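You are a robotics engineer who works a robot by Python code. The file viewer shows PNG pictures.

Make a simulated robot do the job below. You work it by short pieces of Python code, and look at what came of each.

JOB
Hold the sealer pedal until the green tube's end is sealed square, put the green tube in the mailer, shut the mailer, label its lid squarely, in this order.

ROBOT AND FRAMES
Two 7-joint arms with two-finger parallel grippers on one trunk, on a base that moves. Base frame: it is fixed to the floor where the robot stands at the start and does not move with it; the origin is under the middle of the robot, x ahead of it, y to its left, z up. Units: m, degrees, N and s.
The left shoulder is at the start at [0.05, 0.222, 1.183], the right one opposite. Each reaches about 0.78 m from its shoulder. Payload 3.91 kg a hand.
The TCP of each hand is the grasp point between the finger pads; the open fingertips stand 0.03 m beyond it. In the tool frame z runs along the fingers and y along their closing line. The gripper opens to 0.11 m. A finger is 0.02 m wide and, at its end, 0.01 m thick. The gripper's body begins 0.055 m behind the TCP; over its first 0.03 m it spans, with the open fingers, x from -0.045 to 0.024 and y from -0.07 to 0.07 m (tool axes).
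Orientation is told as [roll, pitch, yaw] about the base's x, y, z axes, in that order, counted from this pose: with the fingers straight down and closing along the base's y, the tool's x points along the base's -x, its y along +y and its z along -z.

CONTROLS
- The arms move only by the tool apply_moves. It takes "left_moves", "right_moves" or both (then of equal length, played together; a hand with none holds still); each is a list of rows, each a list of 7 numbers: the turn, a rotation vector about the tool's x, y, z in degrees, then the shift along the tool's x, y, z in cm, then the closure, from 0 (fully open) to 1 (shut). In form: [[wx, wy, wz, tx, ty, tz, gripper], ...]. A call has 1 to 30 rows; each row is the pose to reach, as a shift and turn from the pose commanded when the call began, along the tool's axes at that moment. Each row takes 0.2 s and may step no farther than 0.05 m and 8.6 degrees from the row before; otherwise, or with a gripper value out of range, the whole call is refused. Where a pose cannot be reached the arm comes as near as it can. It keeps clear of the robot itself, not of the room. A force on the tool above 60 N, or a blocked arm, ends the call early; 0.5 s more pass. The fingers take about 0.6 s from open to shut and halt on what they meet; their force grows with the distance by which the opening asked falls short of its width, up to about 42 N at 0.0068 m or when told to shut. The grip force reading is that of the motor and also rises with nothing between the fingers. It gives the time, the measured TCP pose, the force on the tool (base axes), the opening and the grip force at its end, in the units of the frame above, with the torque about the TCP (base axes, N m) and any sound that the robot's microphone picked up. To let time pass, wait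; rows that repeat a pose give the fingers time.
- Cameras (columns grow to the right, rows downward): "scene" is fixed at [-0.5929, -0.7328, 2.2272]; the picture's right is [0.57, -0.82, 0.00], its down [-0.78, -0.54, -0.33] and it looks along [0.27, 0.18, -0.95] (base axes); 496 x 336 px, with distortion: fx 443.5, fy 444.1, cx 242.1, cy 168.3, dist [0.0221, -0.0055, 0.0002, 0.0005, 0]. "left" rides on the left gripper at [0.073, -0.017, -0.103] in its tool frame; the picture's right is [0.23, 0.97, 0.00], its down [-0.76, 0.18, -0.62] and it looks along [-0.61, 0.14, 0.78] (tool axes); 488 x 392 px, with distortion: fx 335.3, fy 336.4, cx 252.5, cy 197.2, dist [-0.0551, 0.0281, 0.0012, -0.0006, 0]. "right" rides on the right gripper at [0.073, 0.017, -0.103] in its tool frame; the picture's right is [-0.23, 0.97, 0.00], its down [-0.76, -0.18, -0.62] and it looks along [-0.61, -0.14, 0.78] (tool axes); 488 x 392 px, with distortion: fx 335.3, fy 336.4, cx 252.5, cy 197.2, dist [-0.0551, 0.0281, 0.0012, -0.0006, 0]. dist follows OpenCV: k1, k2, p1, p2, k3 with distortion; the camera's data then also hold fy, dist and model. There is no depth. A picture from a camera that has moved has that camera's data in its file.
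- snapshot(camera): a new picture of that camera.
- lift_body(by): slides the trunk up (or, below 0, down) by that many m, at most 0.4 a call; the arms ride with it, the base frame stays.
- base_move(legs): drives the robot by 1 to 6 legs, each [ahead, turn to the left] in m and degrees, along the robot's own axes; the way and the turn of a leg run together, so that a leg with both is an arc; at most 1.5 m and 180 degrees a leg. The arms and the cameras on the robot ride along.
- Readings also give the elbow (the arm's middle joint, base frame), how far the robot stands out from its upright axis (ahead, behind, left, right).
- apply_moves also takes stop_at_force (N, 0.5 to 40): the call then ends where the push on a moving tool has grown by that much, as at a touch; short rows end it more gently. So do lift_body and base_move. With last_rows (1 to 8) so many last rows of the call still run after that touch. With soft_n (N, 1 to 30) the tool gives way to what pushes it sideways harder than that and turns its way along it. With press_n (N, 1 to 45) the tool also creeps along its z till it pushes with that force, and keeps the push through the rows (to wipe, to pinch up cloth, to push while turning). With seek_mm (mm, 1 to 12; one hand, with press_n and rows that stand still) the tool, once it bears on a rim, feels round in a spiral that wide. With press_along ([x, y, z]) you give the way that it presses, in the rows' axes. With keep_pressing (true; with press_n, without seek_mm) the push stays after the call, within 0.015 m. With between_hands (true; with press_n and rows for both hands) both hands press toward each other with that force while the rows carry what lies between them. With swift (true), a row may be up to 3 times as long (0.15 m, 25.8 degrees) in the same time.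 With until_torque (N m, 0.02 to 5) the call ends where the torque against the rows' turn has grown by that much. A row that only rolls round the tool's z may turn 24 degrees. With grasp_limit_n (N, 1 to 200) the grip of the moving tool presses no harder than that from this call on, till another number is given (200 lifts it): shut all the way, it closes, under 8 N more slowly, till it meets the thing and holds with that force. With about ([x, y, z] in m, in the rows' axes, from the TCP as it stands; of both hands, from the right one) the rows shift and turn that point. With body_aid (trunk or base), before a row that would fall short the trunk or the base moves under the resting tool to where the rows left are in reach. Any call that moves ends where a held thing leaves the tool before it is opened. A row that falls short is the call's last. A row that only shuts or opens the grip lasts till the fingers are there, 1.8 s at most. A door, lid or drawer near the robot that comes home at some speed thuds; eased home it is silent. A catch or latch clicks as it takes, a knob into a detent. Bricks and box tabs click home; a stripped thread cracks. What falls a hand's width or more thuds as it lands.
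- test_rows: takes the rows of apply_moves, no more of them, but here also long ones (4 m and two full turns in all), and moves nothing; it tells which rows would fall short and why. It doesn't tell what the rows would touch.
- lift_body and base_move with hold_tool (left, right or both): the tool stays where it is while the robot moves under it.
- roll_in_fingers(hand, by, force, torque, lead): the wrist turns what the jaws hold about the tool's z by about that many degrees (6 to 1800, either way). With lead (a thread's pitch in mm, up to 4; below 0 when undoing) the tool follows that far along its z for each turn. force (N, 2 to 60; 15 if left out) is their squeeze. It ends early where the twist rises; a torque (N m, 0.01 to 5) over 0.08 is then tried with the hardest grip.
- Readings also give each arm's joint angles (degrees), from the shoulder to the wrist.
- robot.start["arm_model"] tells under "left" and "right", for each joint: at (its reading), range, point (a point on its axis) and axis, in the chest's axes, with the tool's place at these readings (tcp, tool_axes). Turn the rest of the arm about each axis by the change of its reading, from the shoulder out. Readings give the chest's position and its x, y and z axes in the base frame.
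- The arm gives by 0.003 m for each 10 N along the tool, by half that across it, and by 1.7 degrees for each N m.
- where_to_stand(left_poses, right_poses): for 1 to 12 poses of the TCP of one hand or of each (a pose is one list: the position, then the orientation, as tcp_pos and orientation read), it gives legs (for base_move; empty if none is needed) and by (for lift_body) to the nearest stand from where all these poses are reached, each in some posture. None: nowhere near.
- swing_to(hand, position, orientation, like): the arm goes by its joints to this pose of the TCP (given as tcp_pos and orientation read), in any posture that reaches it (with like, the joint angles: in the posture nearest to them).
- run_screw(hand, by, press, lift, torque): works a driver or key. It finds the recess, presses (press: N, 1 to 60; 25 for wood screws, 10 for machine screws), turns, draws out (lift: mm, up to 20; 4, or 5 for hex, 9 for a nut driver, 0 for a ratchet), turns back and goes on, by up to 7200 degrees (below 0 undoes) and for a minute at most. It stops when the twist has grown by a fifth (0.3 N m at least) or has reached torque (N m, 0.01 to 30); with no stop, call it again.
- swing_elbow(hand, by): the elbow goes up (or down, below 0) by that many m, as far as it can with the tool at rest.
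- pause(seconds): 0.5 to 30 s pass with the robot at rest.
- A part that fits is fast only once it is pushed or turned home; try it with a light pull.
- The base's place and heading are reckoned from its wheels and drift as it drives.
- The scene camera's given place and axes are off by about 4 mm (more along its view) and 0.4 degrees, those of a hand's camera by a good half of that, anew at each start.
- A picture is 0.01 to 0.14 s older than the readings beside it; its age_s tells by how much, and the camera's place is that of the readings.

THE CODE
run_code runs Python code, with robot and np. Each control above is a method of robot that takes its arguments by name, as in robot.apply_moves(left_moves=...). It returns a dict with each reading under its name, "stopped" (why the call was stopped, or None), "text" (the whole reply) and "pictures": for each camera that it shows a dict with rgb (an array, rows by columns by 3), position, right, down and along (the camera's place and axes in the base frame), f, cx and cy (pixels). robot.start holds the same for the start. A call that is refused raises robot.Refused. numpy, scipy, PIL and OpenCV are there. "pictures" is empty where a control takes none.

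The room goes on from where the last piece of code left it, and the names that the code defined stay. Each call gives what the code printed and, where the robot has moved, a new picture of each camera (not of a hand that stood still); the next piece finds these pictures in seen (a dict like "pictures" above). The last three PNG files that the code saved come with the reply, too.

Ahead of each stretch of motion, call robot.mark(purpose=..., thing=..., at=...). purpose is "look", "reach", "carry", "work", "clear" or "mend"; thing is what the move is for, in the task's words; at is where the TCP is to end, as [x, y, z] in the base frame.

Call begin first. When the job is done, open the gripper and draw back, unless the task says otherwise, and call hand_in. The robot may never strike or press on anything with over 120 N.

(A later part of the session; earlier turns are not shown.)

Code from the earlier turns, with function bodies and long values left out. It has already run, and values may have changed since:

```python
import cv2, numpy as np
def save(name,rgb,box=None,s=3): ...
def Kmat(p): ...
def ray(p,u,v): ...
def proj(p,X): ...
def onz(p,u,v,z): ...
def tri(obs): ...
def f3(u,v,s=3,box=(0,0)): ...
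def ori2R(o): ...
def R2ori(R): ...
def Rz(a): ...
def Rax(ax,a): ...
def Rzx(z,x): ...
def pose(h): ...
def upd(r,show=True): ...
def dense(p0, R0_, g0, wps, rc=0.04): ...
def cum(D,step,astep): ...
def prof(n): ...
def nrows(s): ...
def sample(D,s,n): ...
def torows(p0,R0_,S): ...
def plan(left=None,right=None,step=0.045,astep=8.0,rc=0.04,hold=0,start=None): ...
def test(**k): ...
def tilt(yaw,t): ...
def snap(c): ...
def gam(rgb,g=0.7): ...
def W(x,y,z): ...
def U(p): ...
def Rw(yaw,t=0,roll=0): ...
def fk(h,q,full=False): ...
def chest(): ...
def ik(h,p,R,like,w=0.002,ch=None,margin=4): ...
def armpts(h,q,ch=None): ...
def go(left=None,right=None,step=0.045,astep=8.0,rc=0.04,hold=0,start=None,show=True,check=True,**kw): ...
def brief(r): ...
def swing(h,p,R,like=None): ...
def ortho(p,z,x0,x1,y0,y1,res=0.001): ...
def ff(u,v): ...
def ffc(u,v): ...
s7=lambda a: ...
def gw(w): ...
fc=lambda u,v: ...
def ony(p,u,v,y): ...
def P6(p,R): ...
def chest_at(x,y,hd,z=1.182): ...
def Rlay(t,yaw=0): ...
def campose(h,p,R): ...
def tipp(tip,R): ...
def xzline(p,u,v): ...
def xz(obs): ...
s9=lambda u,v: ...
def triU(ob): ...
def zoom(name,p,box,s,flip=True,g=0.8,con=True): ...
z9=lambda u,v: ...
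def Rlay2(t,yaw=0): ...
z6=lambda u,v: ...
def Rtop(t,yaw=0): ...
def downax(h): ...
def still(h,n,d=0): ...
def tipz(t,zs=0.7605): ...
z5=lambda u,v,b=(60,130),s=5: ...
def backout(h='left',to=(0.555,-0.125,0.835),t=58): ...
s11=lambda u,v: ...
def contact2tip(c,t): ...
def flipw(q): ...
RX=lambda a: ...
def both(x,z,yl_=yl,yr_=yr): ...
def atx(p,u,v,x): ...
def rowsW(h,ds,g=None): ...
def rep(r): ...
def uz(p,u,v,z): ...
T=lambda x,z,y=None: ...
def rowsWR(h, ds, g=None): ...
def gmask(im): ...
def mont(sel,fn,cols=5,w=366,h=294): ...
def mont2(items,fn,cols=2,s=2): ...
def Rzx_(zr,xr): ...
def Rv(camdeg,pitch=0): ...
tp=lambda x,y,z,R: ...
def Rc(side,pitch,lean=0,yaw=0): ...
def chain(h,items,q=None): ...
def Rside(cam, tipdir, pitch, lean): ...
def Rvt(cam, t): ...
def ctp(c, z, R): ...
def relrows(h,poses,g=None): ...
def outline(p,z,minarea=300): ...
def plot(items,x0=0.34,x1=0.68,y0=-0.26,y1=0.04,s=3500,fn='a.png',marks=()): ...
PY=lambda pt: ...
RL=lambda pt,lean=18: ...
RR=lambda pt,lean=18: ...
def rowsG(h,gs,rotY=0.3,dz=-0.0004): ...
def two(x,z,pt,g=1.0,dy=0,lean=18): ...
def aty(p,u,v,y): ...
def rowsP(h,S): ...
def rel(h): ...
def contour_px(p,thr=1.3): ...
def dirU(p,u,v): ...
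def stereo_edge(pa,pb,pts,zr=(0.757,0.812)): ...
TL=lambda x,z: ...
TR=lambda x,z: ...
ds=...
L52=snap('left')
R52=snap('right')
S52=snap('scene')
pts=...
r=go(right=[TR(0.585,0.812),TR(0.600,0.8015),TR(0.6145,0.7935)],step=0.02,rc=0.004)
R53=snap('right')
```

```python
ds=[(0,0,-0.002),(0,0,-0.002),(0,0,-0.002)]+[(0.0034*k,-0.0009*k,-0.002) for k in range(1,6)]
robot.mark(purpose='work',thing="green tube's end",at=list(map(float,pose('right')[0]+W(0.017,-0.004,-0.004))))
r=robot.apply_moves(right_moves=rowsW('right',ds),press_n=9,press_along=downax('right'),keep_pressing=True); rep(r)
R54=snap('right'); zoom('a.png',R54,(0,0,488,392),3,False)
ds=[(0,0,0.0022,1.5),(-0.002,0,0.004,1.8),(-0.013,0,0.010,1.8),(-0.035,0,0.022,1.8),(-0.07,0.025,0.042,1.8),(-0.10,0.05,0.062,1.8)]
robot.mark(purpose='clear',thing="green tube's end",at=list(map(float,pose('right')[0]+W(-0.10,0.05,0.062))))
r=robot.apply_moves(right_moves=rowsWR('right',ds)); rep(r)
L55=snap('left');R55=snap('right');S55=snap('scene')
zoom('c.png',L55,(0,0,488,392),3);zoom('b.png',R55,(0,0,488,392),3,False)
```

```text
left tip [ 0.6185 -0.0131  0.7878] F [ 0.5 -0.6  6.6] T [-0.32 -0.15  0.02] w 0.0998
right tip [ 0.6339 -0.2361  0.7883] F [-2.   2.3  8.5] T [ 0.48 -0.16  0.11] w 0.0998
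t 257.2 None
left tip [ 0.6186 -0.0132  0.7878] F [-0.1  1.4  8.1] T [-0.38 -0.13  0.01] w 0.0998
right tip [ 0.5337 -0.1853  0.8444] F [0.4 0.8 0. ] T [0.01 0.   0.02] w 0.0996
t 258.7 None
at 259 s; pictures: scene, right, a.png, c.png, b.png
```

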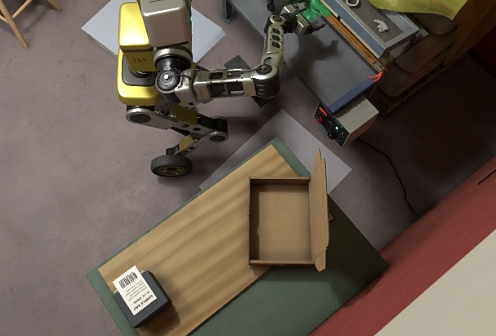

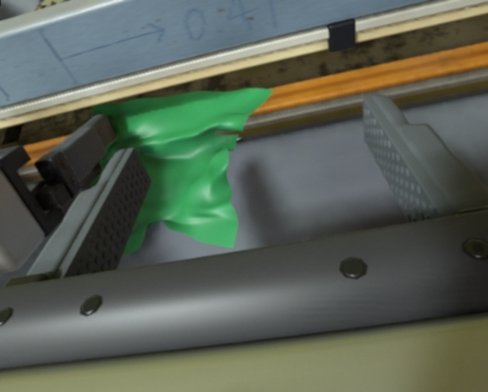

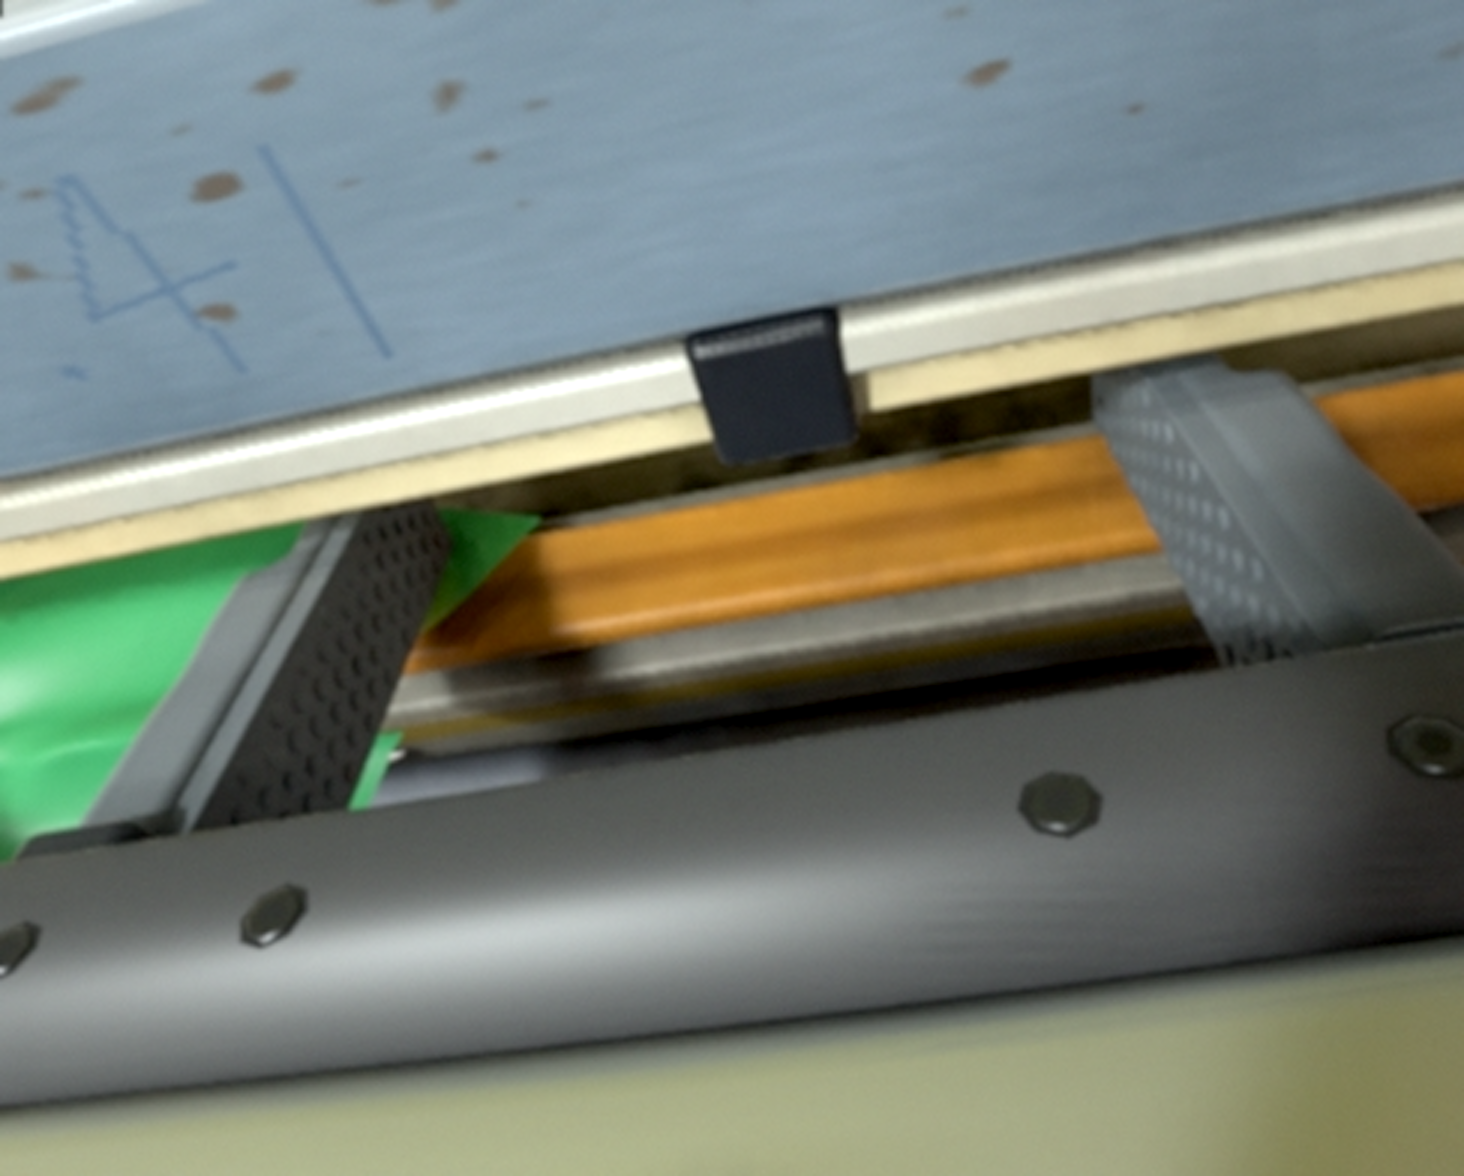

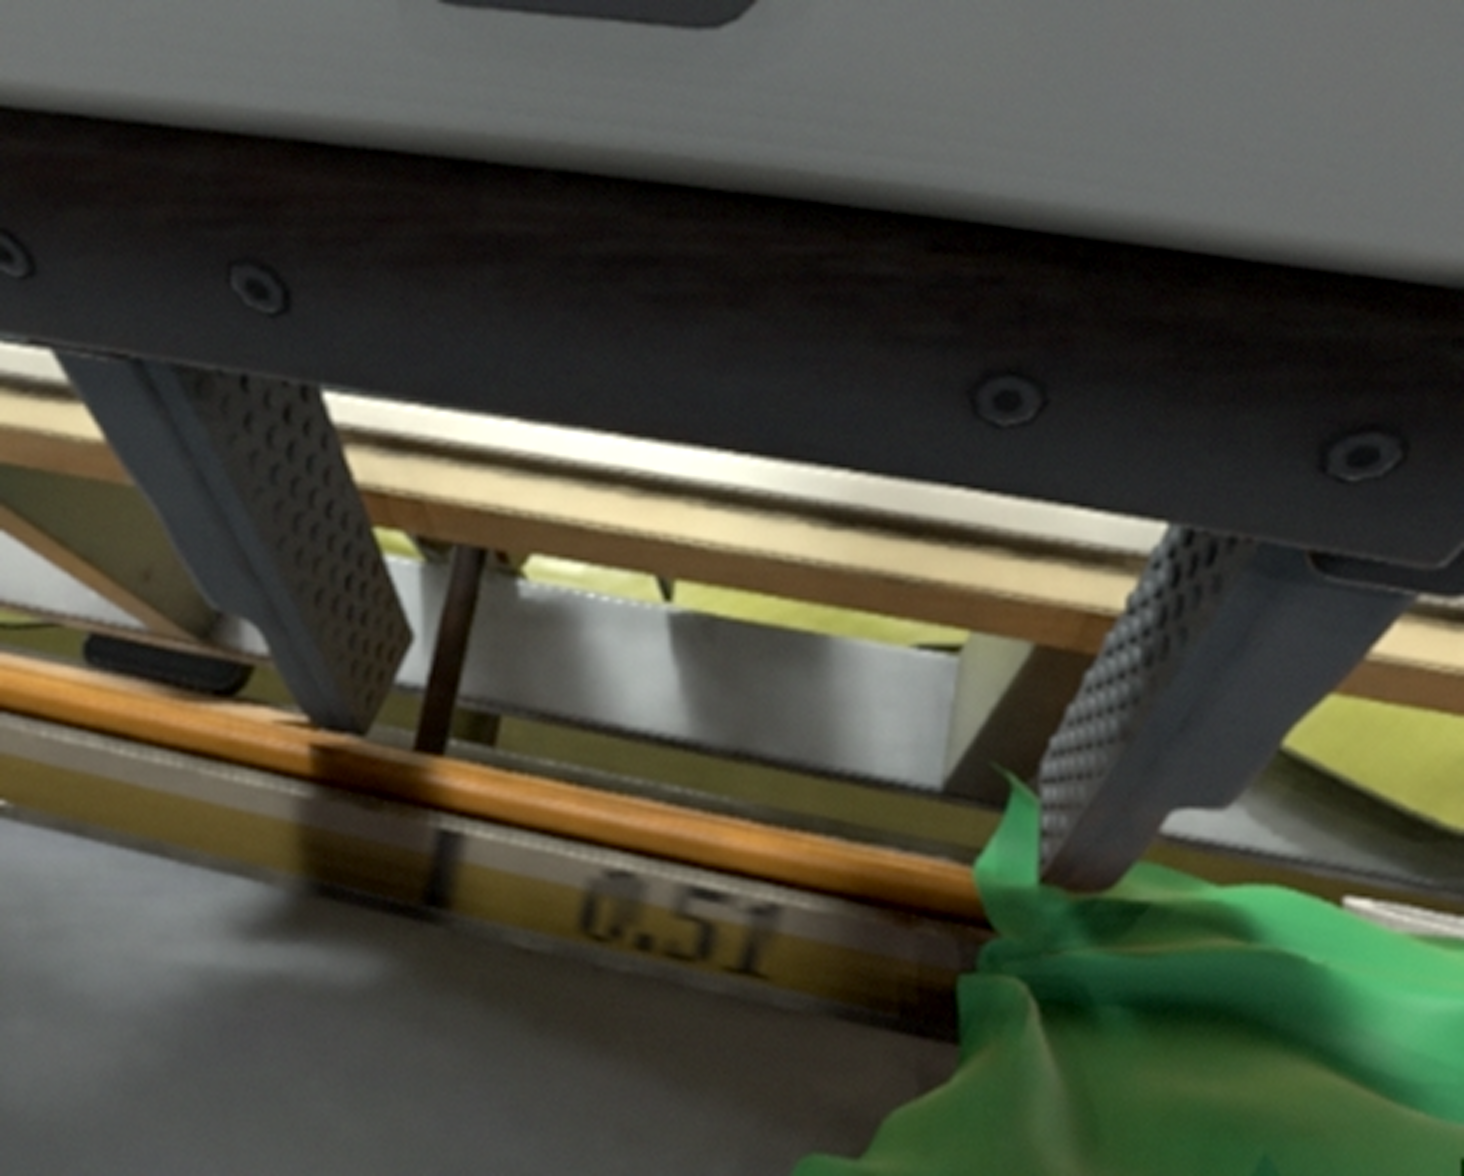

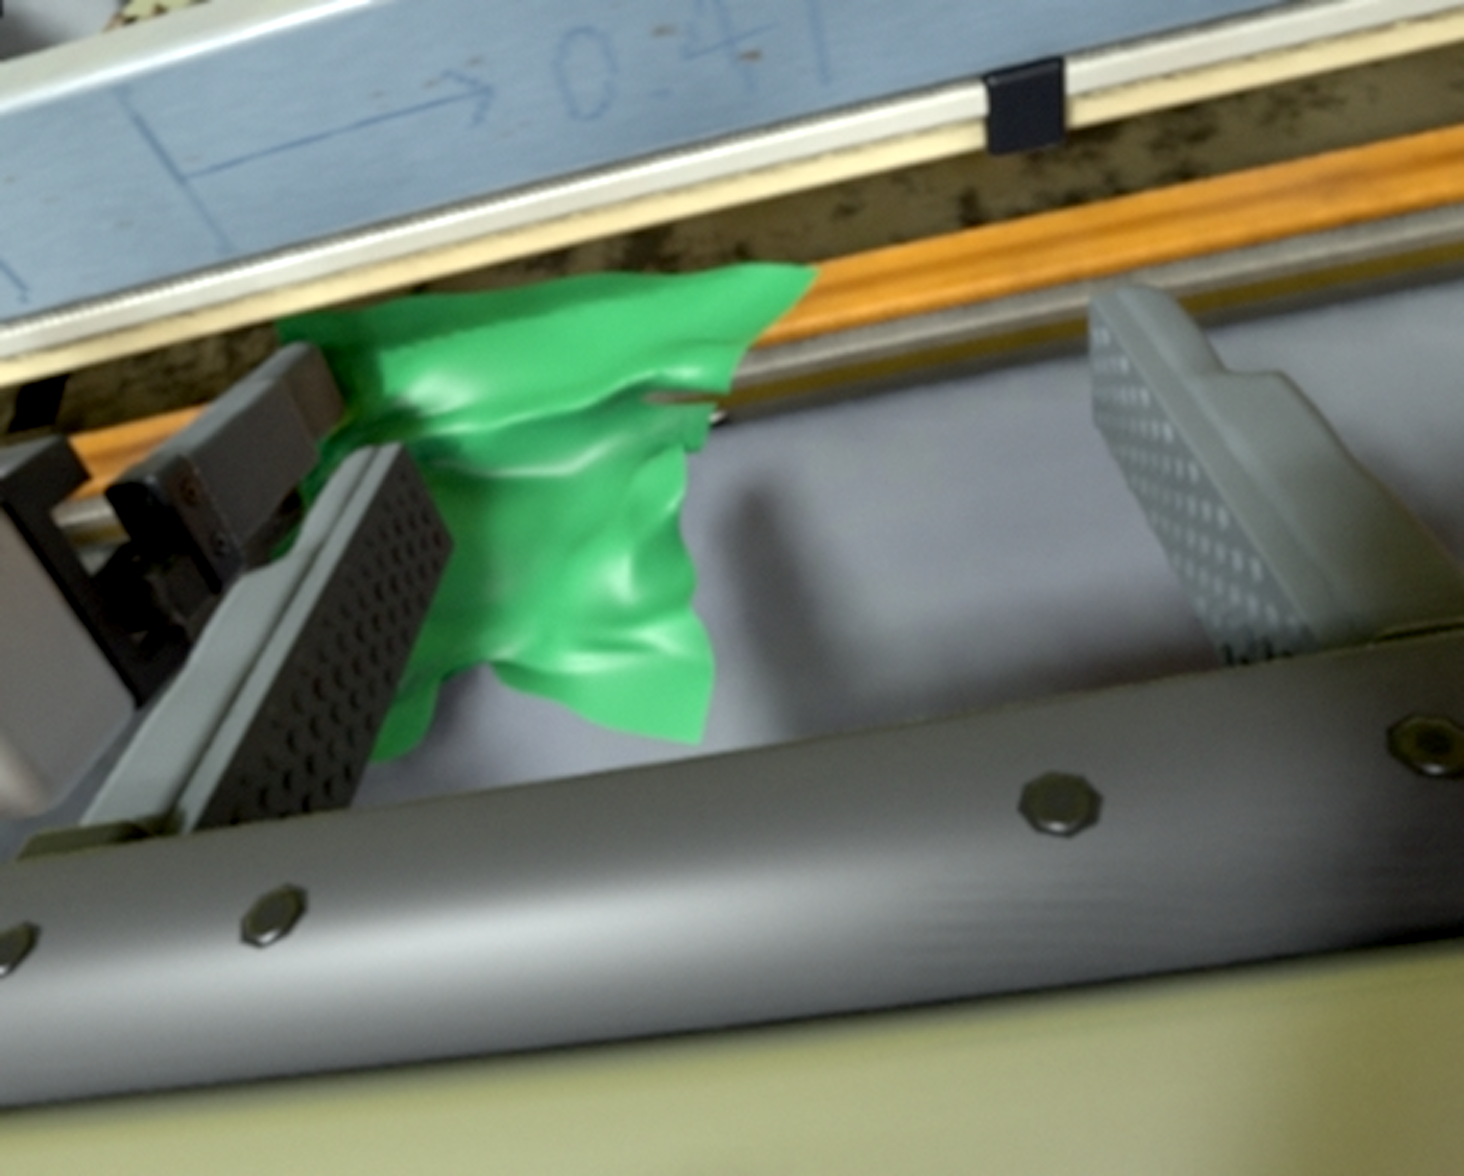

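```python
pts=[(275,322),(400,297),(480,293),(600,273),(690,272),(760,263),(820,267),(790,305),(750,345),(728,390),(645,398),(715,403)]
for pt in pts: print(pt,uz(R55,pt[0]/3,pt[1]/3,0.78),uz(R55,pt[0]/3,pt[1]/3,0.787))
print('strip',uz(R55,900/3,247/3,0.779),uz(R55,900/3,312/3,0.779))
print('corner+',triU([(R55,275/3,320/3),(L55,*ff(993,768))]))
for pt,s in zip(pts[1:5],stereo_edge(R55,L55,[(u/3,v/3) for u,v in pts[1:5]])): print(pt,[np.round(x,4) for x in s])
m=np.mean([snap('right')['rgb'].astype(float) for k in range(5)],0); p=dict(R55); p['rgb']=m.astype(np.uint8)
zoom('a.png',p,(80,70,290,180),7,False)
zoom('c.png',S55,(290,0,350,35),22,False)
```

```text
(275, 322) [ 0.6535 -0.0424  0.78  ] [ 0.6456 -0.0483  0.787 ]
(400, 297) [ 0.6509 -0.0816  0.78  ] [ 0.6431 -0.086   0.787 ]
(480, 293) [ 0.6449 -0.1056  0.78  ] [ 0.6374 -0.1092  0.787 ]
(600, 273) [ 0.6415 -0.1398  0.78  ] [ 0.6341 -0.1421  0.787 ]
(690, 272) [ 0.6344 -0.1639  0.78  ] [ 0.6272 -0.1653  0.787 ]
(760, 263) [ 0.6319 -0.1822  0.78  ] [ 0.6249 -0.1829  0.787 ]
(820, 267) [ 0.626  -0.1969  0.78  ] [ 0.6192 -0.1971  0.787 ]
(790, 305) [ 0.616  -0.1881  0.78  ] [ 0.6095 -0.1886  0.787 ]
(750, 345) [ 0.6063 -0.177   0.78  ] [ 0.6002 -0.1779  0.787 ]
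(728, 390) [ 0.5943 -0.1704  0.78  ] [ 0.5887 -0.1716  0.787 ]
(645, 398) [ 0.5973 -0.15    0.78  ] [ 0.5915 -0.152   0.787 ]
(715, 403) [ 0.5913 -0.167   0.78  ] [ 0.5858 -0.1683  0.787 ]
strip [ 0.6276 -0.2172  0.779 ] [ 0.6072 -0.2137  0.779 ]
corner+ (array([ 0.6373, -0.0562,  0.7936]), 0.0018)
(400, 297) [array([ 0.6592, -0.0767,  0.7724]), array([ 0.6717, -0.0695,  0.7612])]
(480, 293) [array([ 0.6424, -0.1068,  0.7823])]
(600, 273) [array([ 0.6468, -0.1381,  0.775 ])]
(690, 272) []
at 259 s; pictures: a.png, c.png
```

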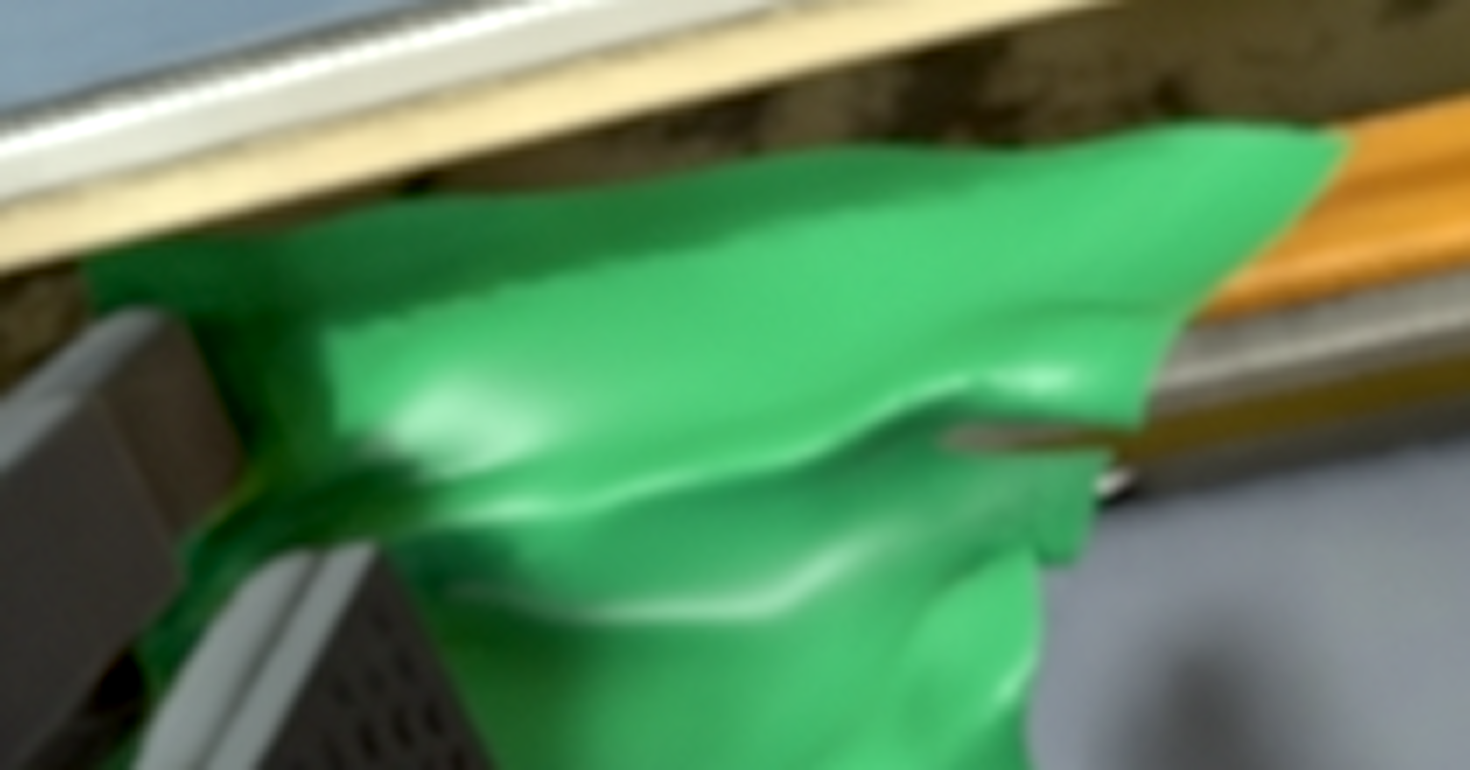

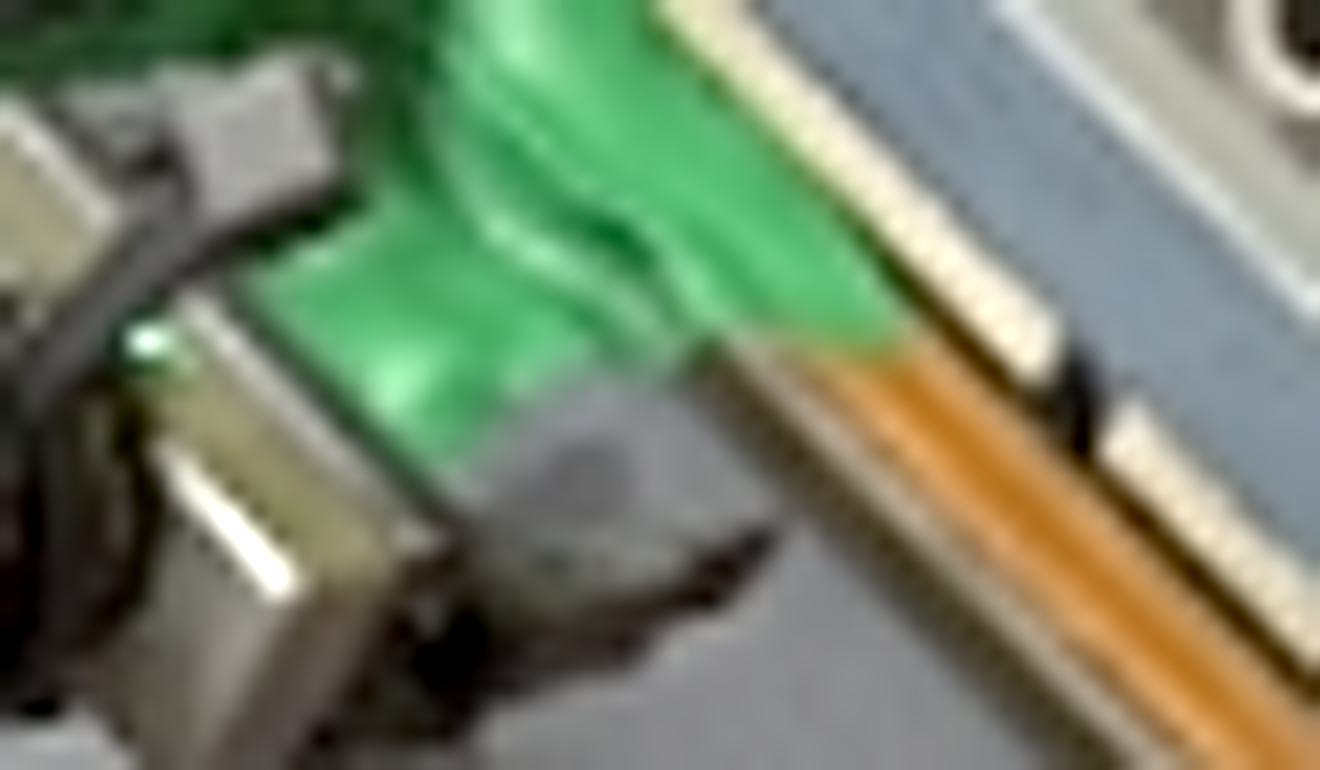

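```python
yr=-0.223
robot.mark(purpose='reach',thing="green tube's end",at=list(map(float,TR(0.615,0.7935)[0])))
r=go(right=[TR(0.585,0.812),TR(0.600,0.8015),TR(0.6145,0.7925)],step=0.02,rc=0.004,show=False)
r=robot.apply_moves(right_moves=still('right',2),press_n=11,press_along=downax('right'),keep_pressing=True); rep(r)
r=robot.pause(0.5); rep(r)
R56=snap('right'); zoom('a.png',R56,(0,0,488,392),3,False)
```

```text
left tip [ 0.6186 -0.0131  0.7878] F [-0.2  0.4  6.9] T [-0.31 -0.12  0.05] w 0.0999
right tip [ 0.6149 -0.2223  0.7887] F [-2.   0.8  7. ] T [ 0.3  -0.08  0.09] w 0.0996
t 261.2 None
Traceback (most recent call last):
  File "code121", line 5, in <module>
    r=robot.pause(0.5); rep(r)
TypeError: Robot.__getattr__.<locals>.call() takes 0 positional arguments but 1 was given
at 261 s; pictures: scene, right
```

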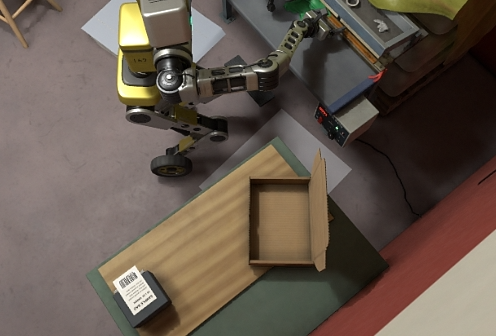

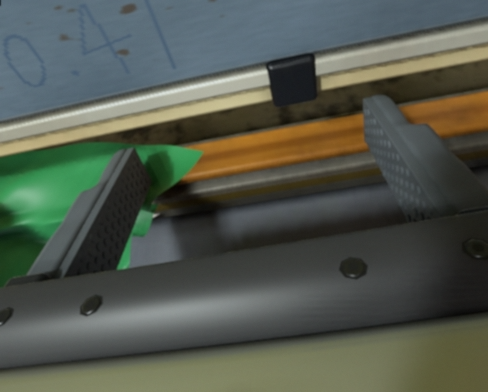

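```python
dl=[(-0.0003*k,-0.0035*k,-0.0002) for k in range(1,9)]
dr=[(0.002*k,-0.0036*k,-0.0008) for k in range(1,9)]
robot.mark(purpose='work',thing="green tube's end",at=list(map(float,pose('right')[0]+W(0.016,-0.029,0))))
r=robot.apply_moves(left_moves=rowsW('left',dl),right_moves=rowsW('right',dr)); rep(r)
L57=snap('left');R57=snap('right');S57=snap('scene')
zoom('a.png',L57,(0,0,488,392),3);zoom('b.png',R57,(0,0,488,392),3,False);zoom('c.png',S57,(290,0,350,35),22,False)
```

```text
left tip [ 0.6166 -0.0413  0.7873] F [0.4 1.2 7.1] T [-0.32 -0.15  0.04] w 0.0996
right tip [ 0.6295 -0.25    0.7888] F [-0.2  1.1  7. ] T [ 0.42 -0.14  0.02] w 0.1001
t 263.2 None
at 263 s; pictures: scene, right, left, a.png, b.png, c.png
```

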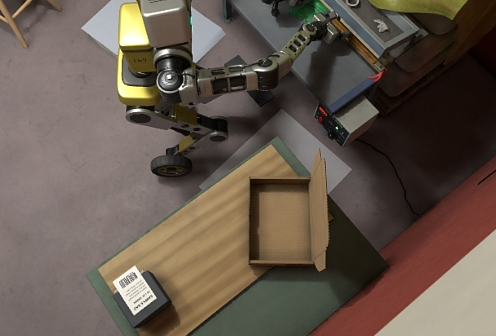

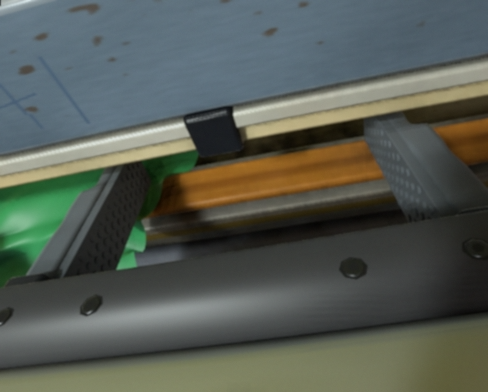

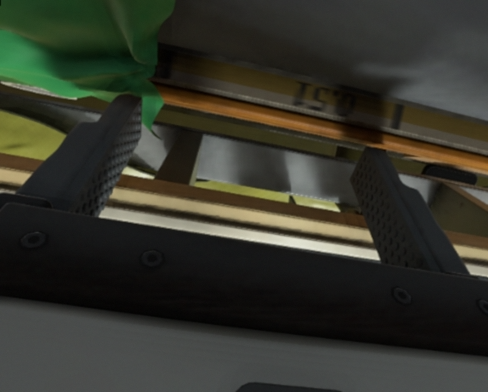

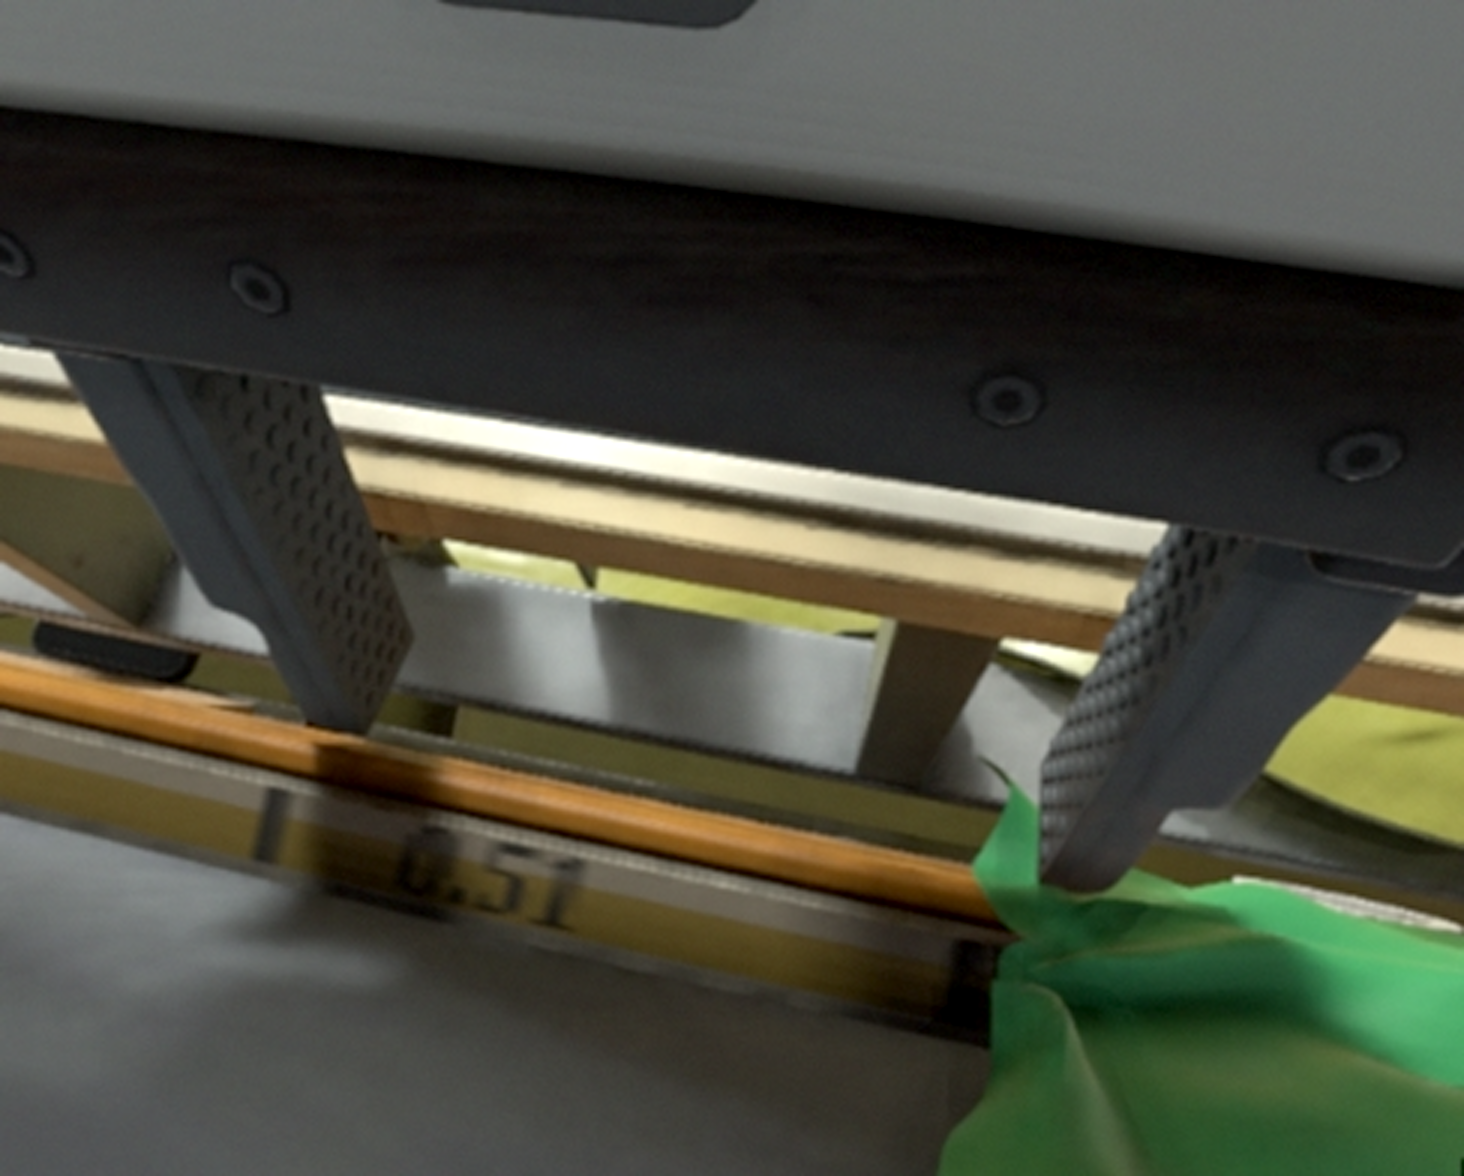

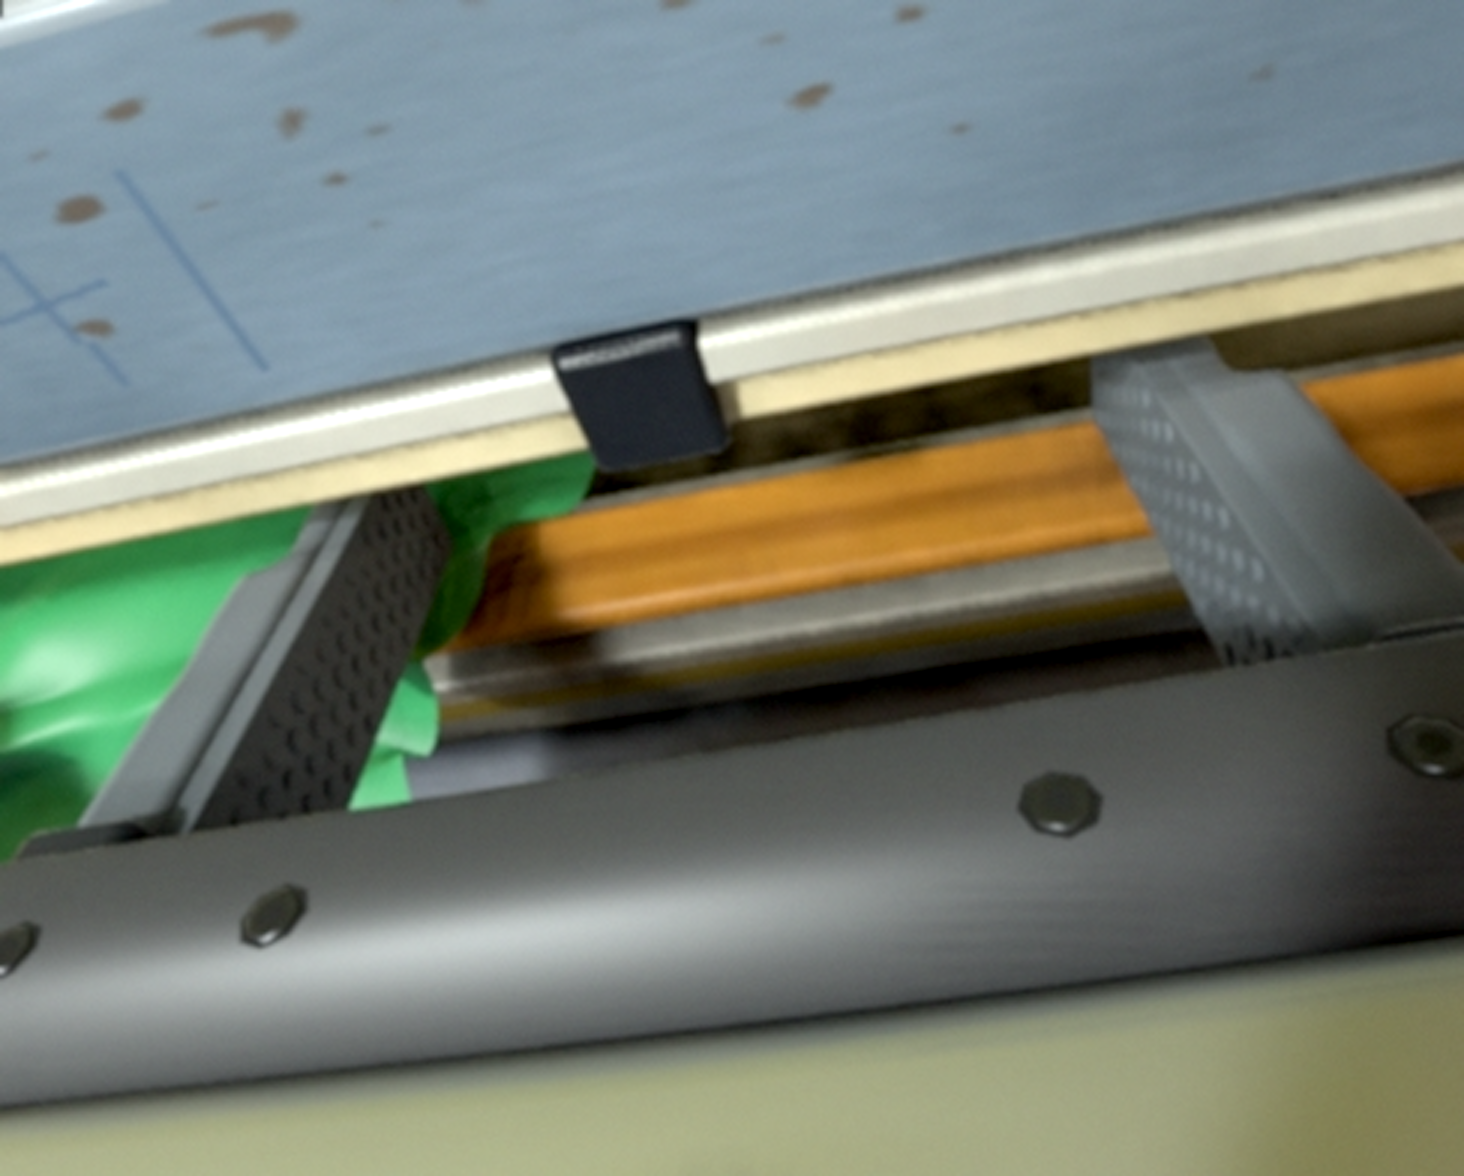

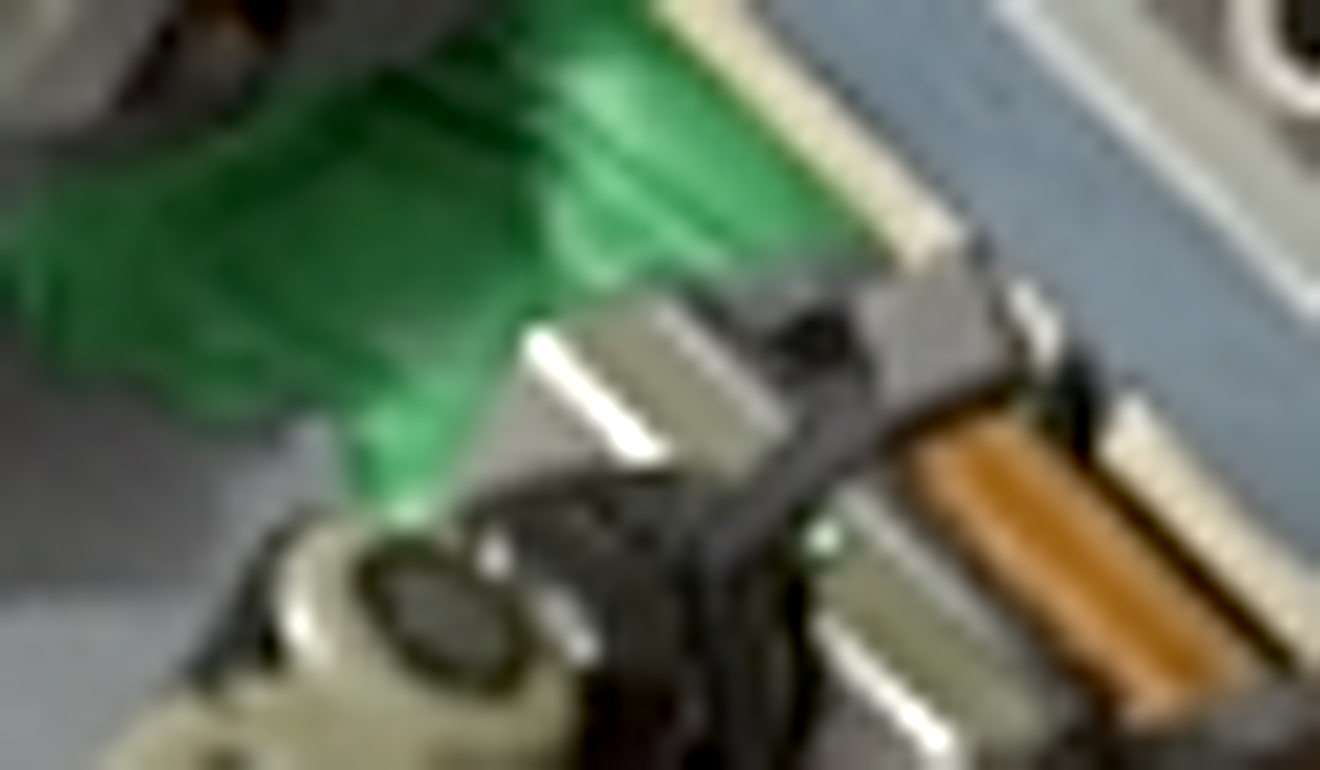

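```python
dr=[(0,0,0.0022,1.5),(-0.002,0,0.0045,1.8),(-0.013,0,0.011,1.8),(-0.035,0,0.023,1.8),(-0.07,0.015,0.045,1.8),(-0.10,0.035,0.068,1.8),(-0.125,0.05,0.085,1.8)]
dl=[(0,0,0.003,-1.2),(-0.002,0,0.006,-1.6),(-0.013,0,0.014,-1.6),(-0.035,0,0.028,-1.6),(-0.06,0.01,0.045,-1.6),(-0.08,0.025,0.055,-1.6),(-0.095,0.035,0.06,-1.6)]
robot.mark(purpose='clear',thing="green tube's end",at=list(map(float,pose('right')[0]+W(-0.125,0.05,0.085))))
r=robot.apply_moves(right_moves=rowsWR('right',dr),left_moves=rowsWR('left',dl)); rep(r)
L58=snap('left');R58=snap('right');S58=snap('scene')
zoom('a.png',L58,(0,0,488,392),3);zoom('b.png',R58,(0,0,488,392),3,False);zoom('c.png',S58,(290,0,350,35),22,False)
```

```text
left tip [ 0.5237 -0.0057  0.8447] F [ 1.   0.3 -0.3] T [ 0.03 -0.    0.01] w 0.1003
right tip [ 0.5055 -0.2006  0.8679] F [ 0.1 -0.5  0.4] T [-0.03 -0.01  0.01] w 0.0994
t 265.0 None
at 265 s; pictures: scene, right, left, a.png, b.png, c.png
```

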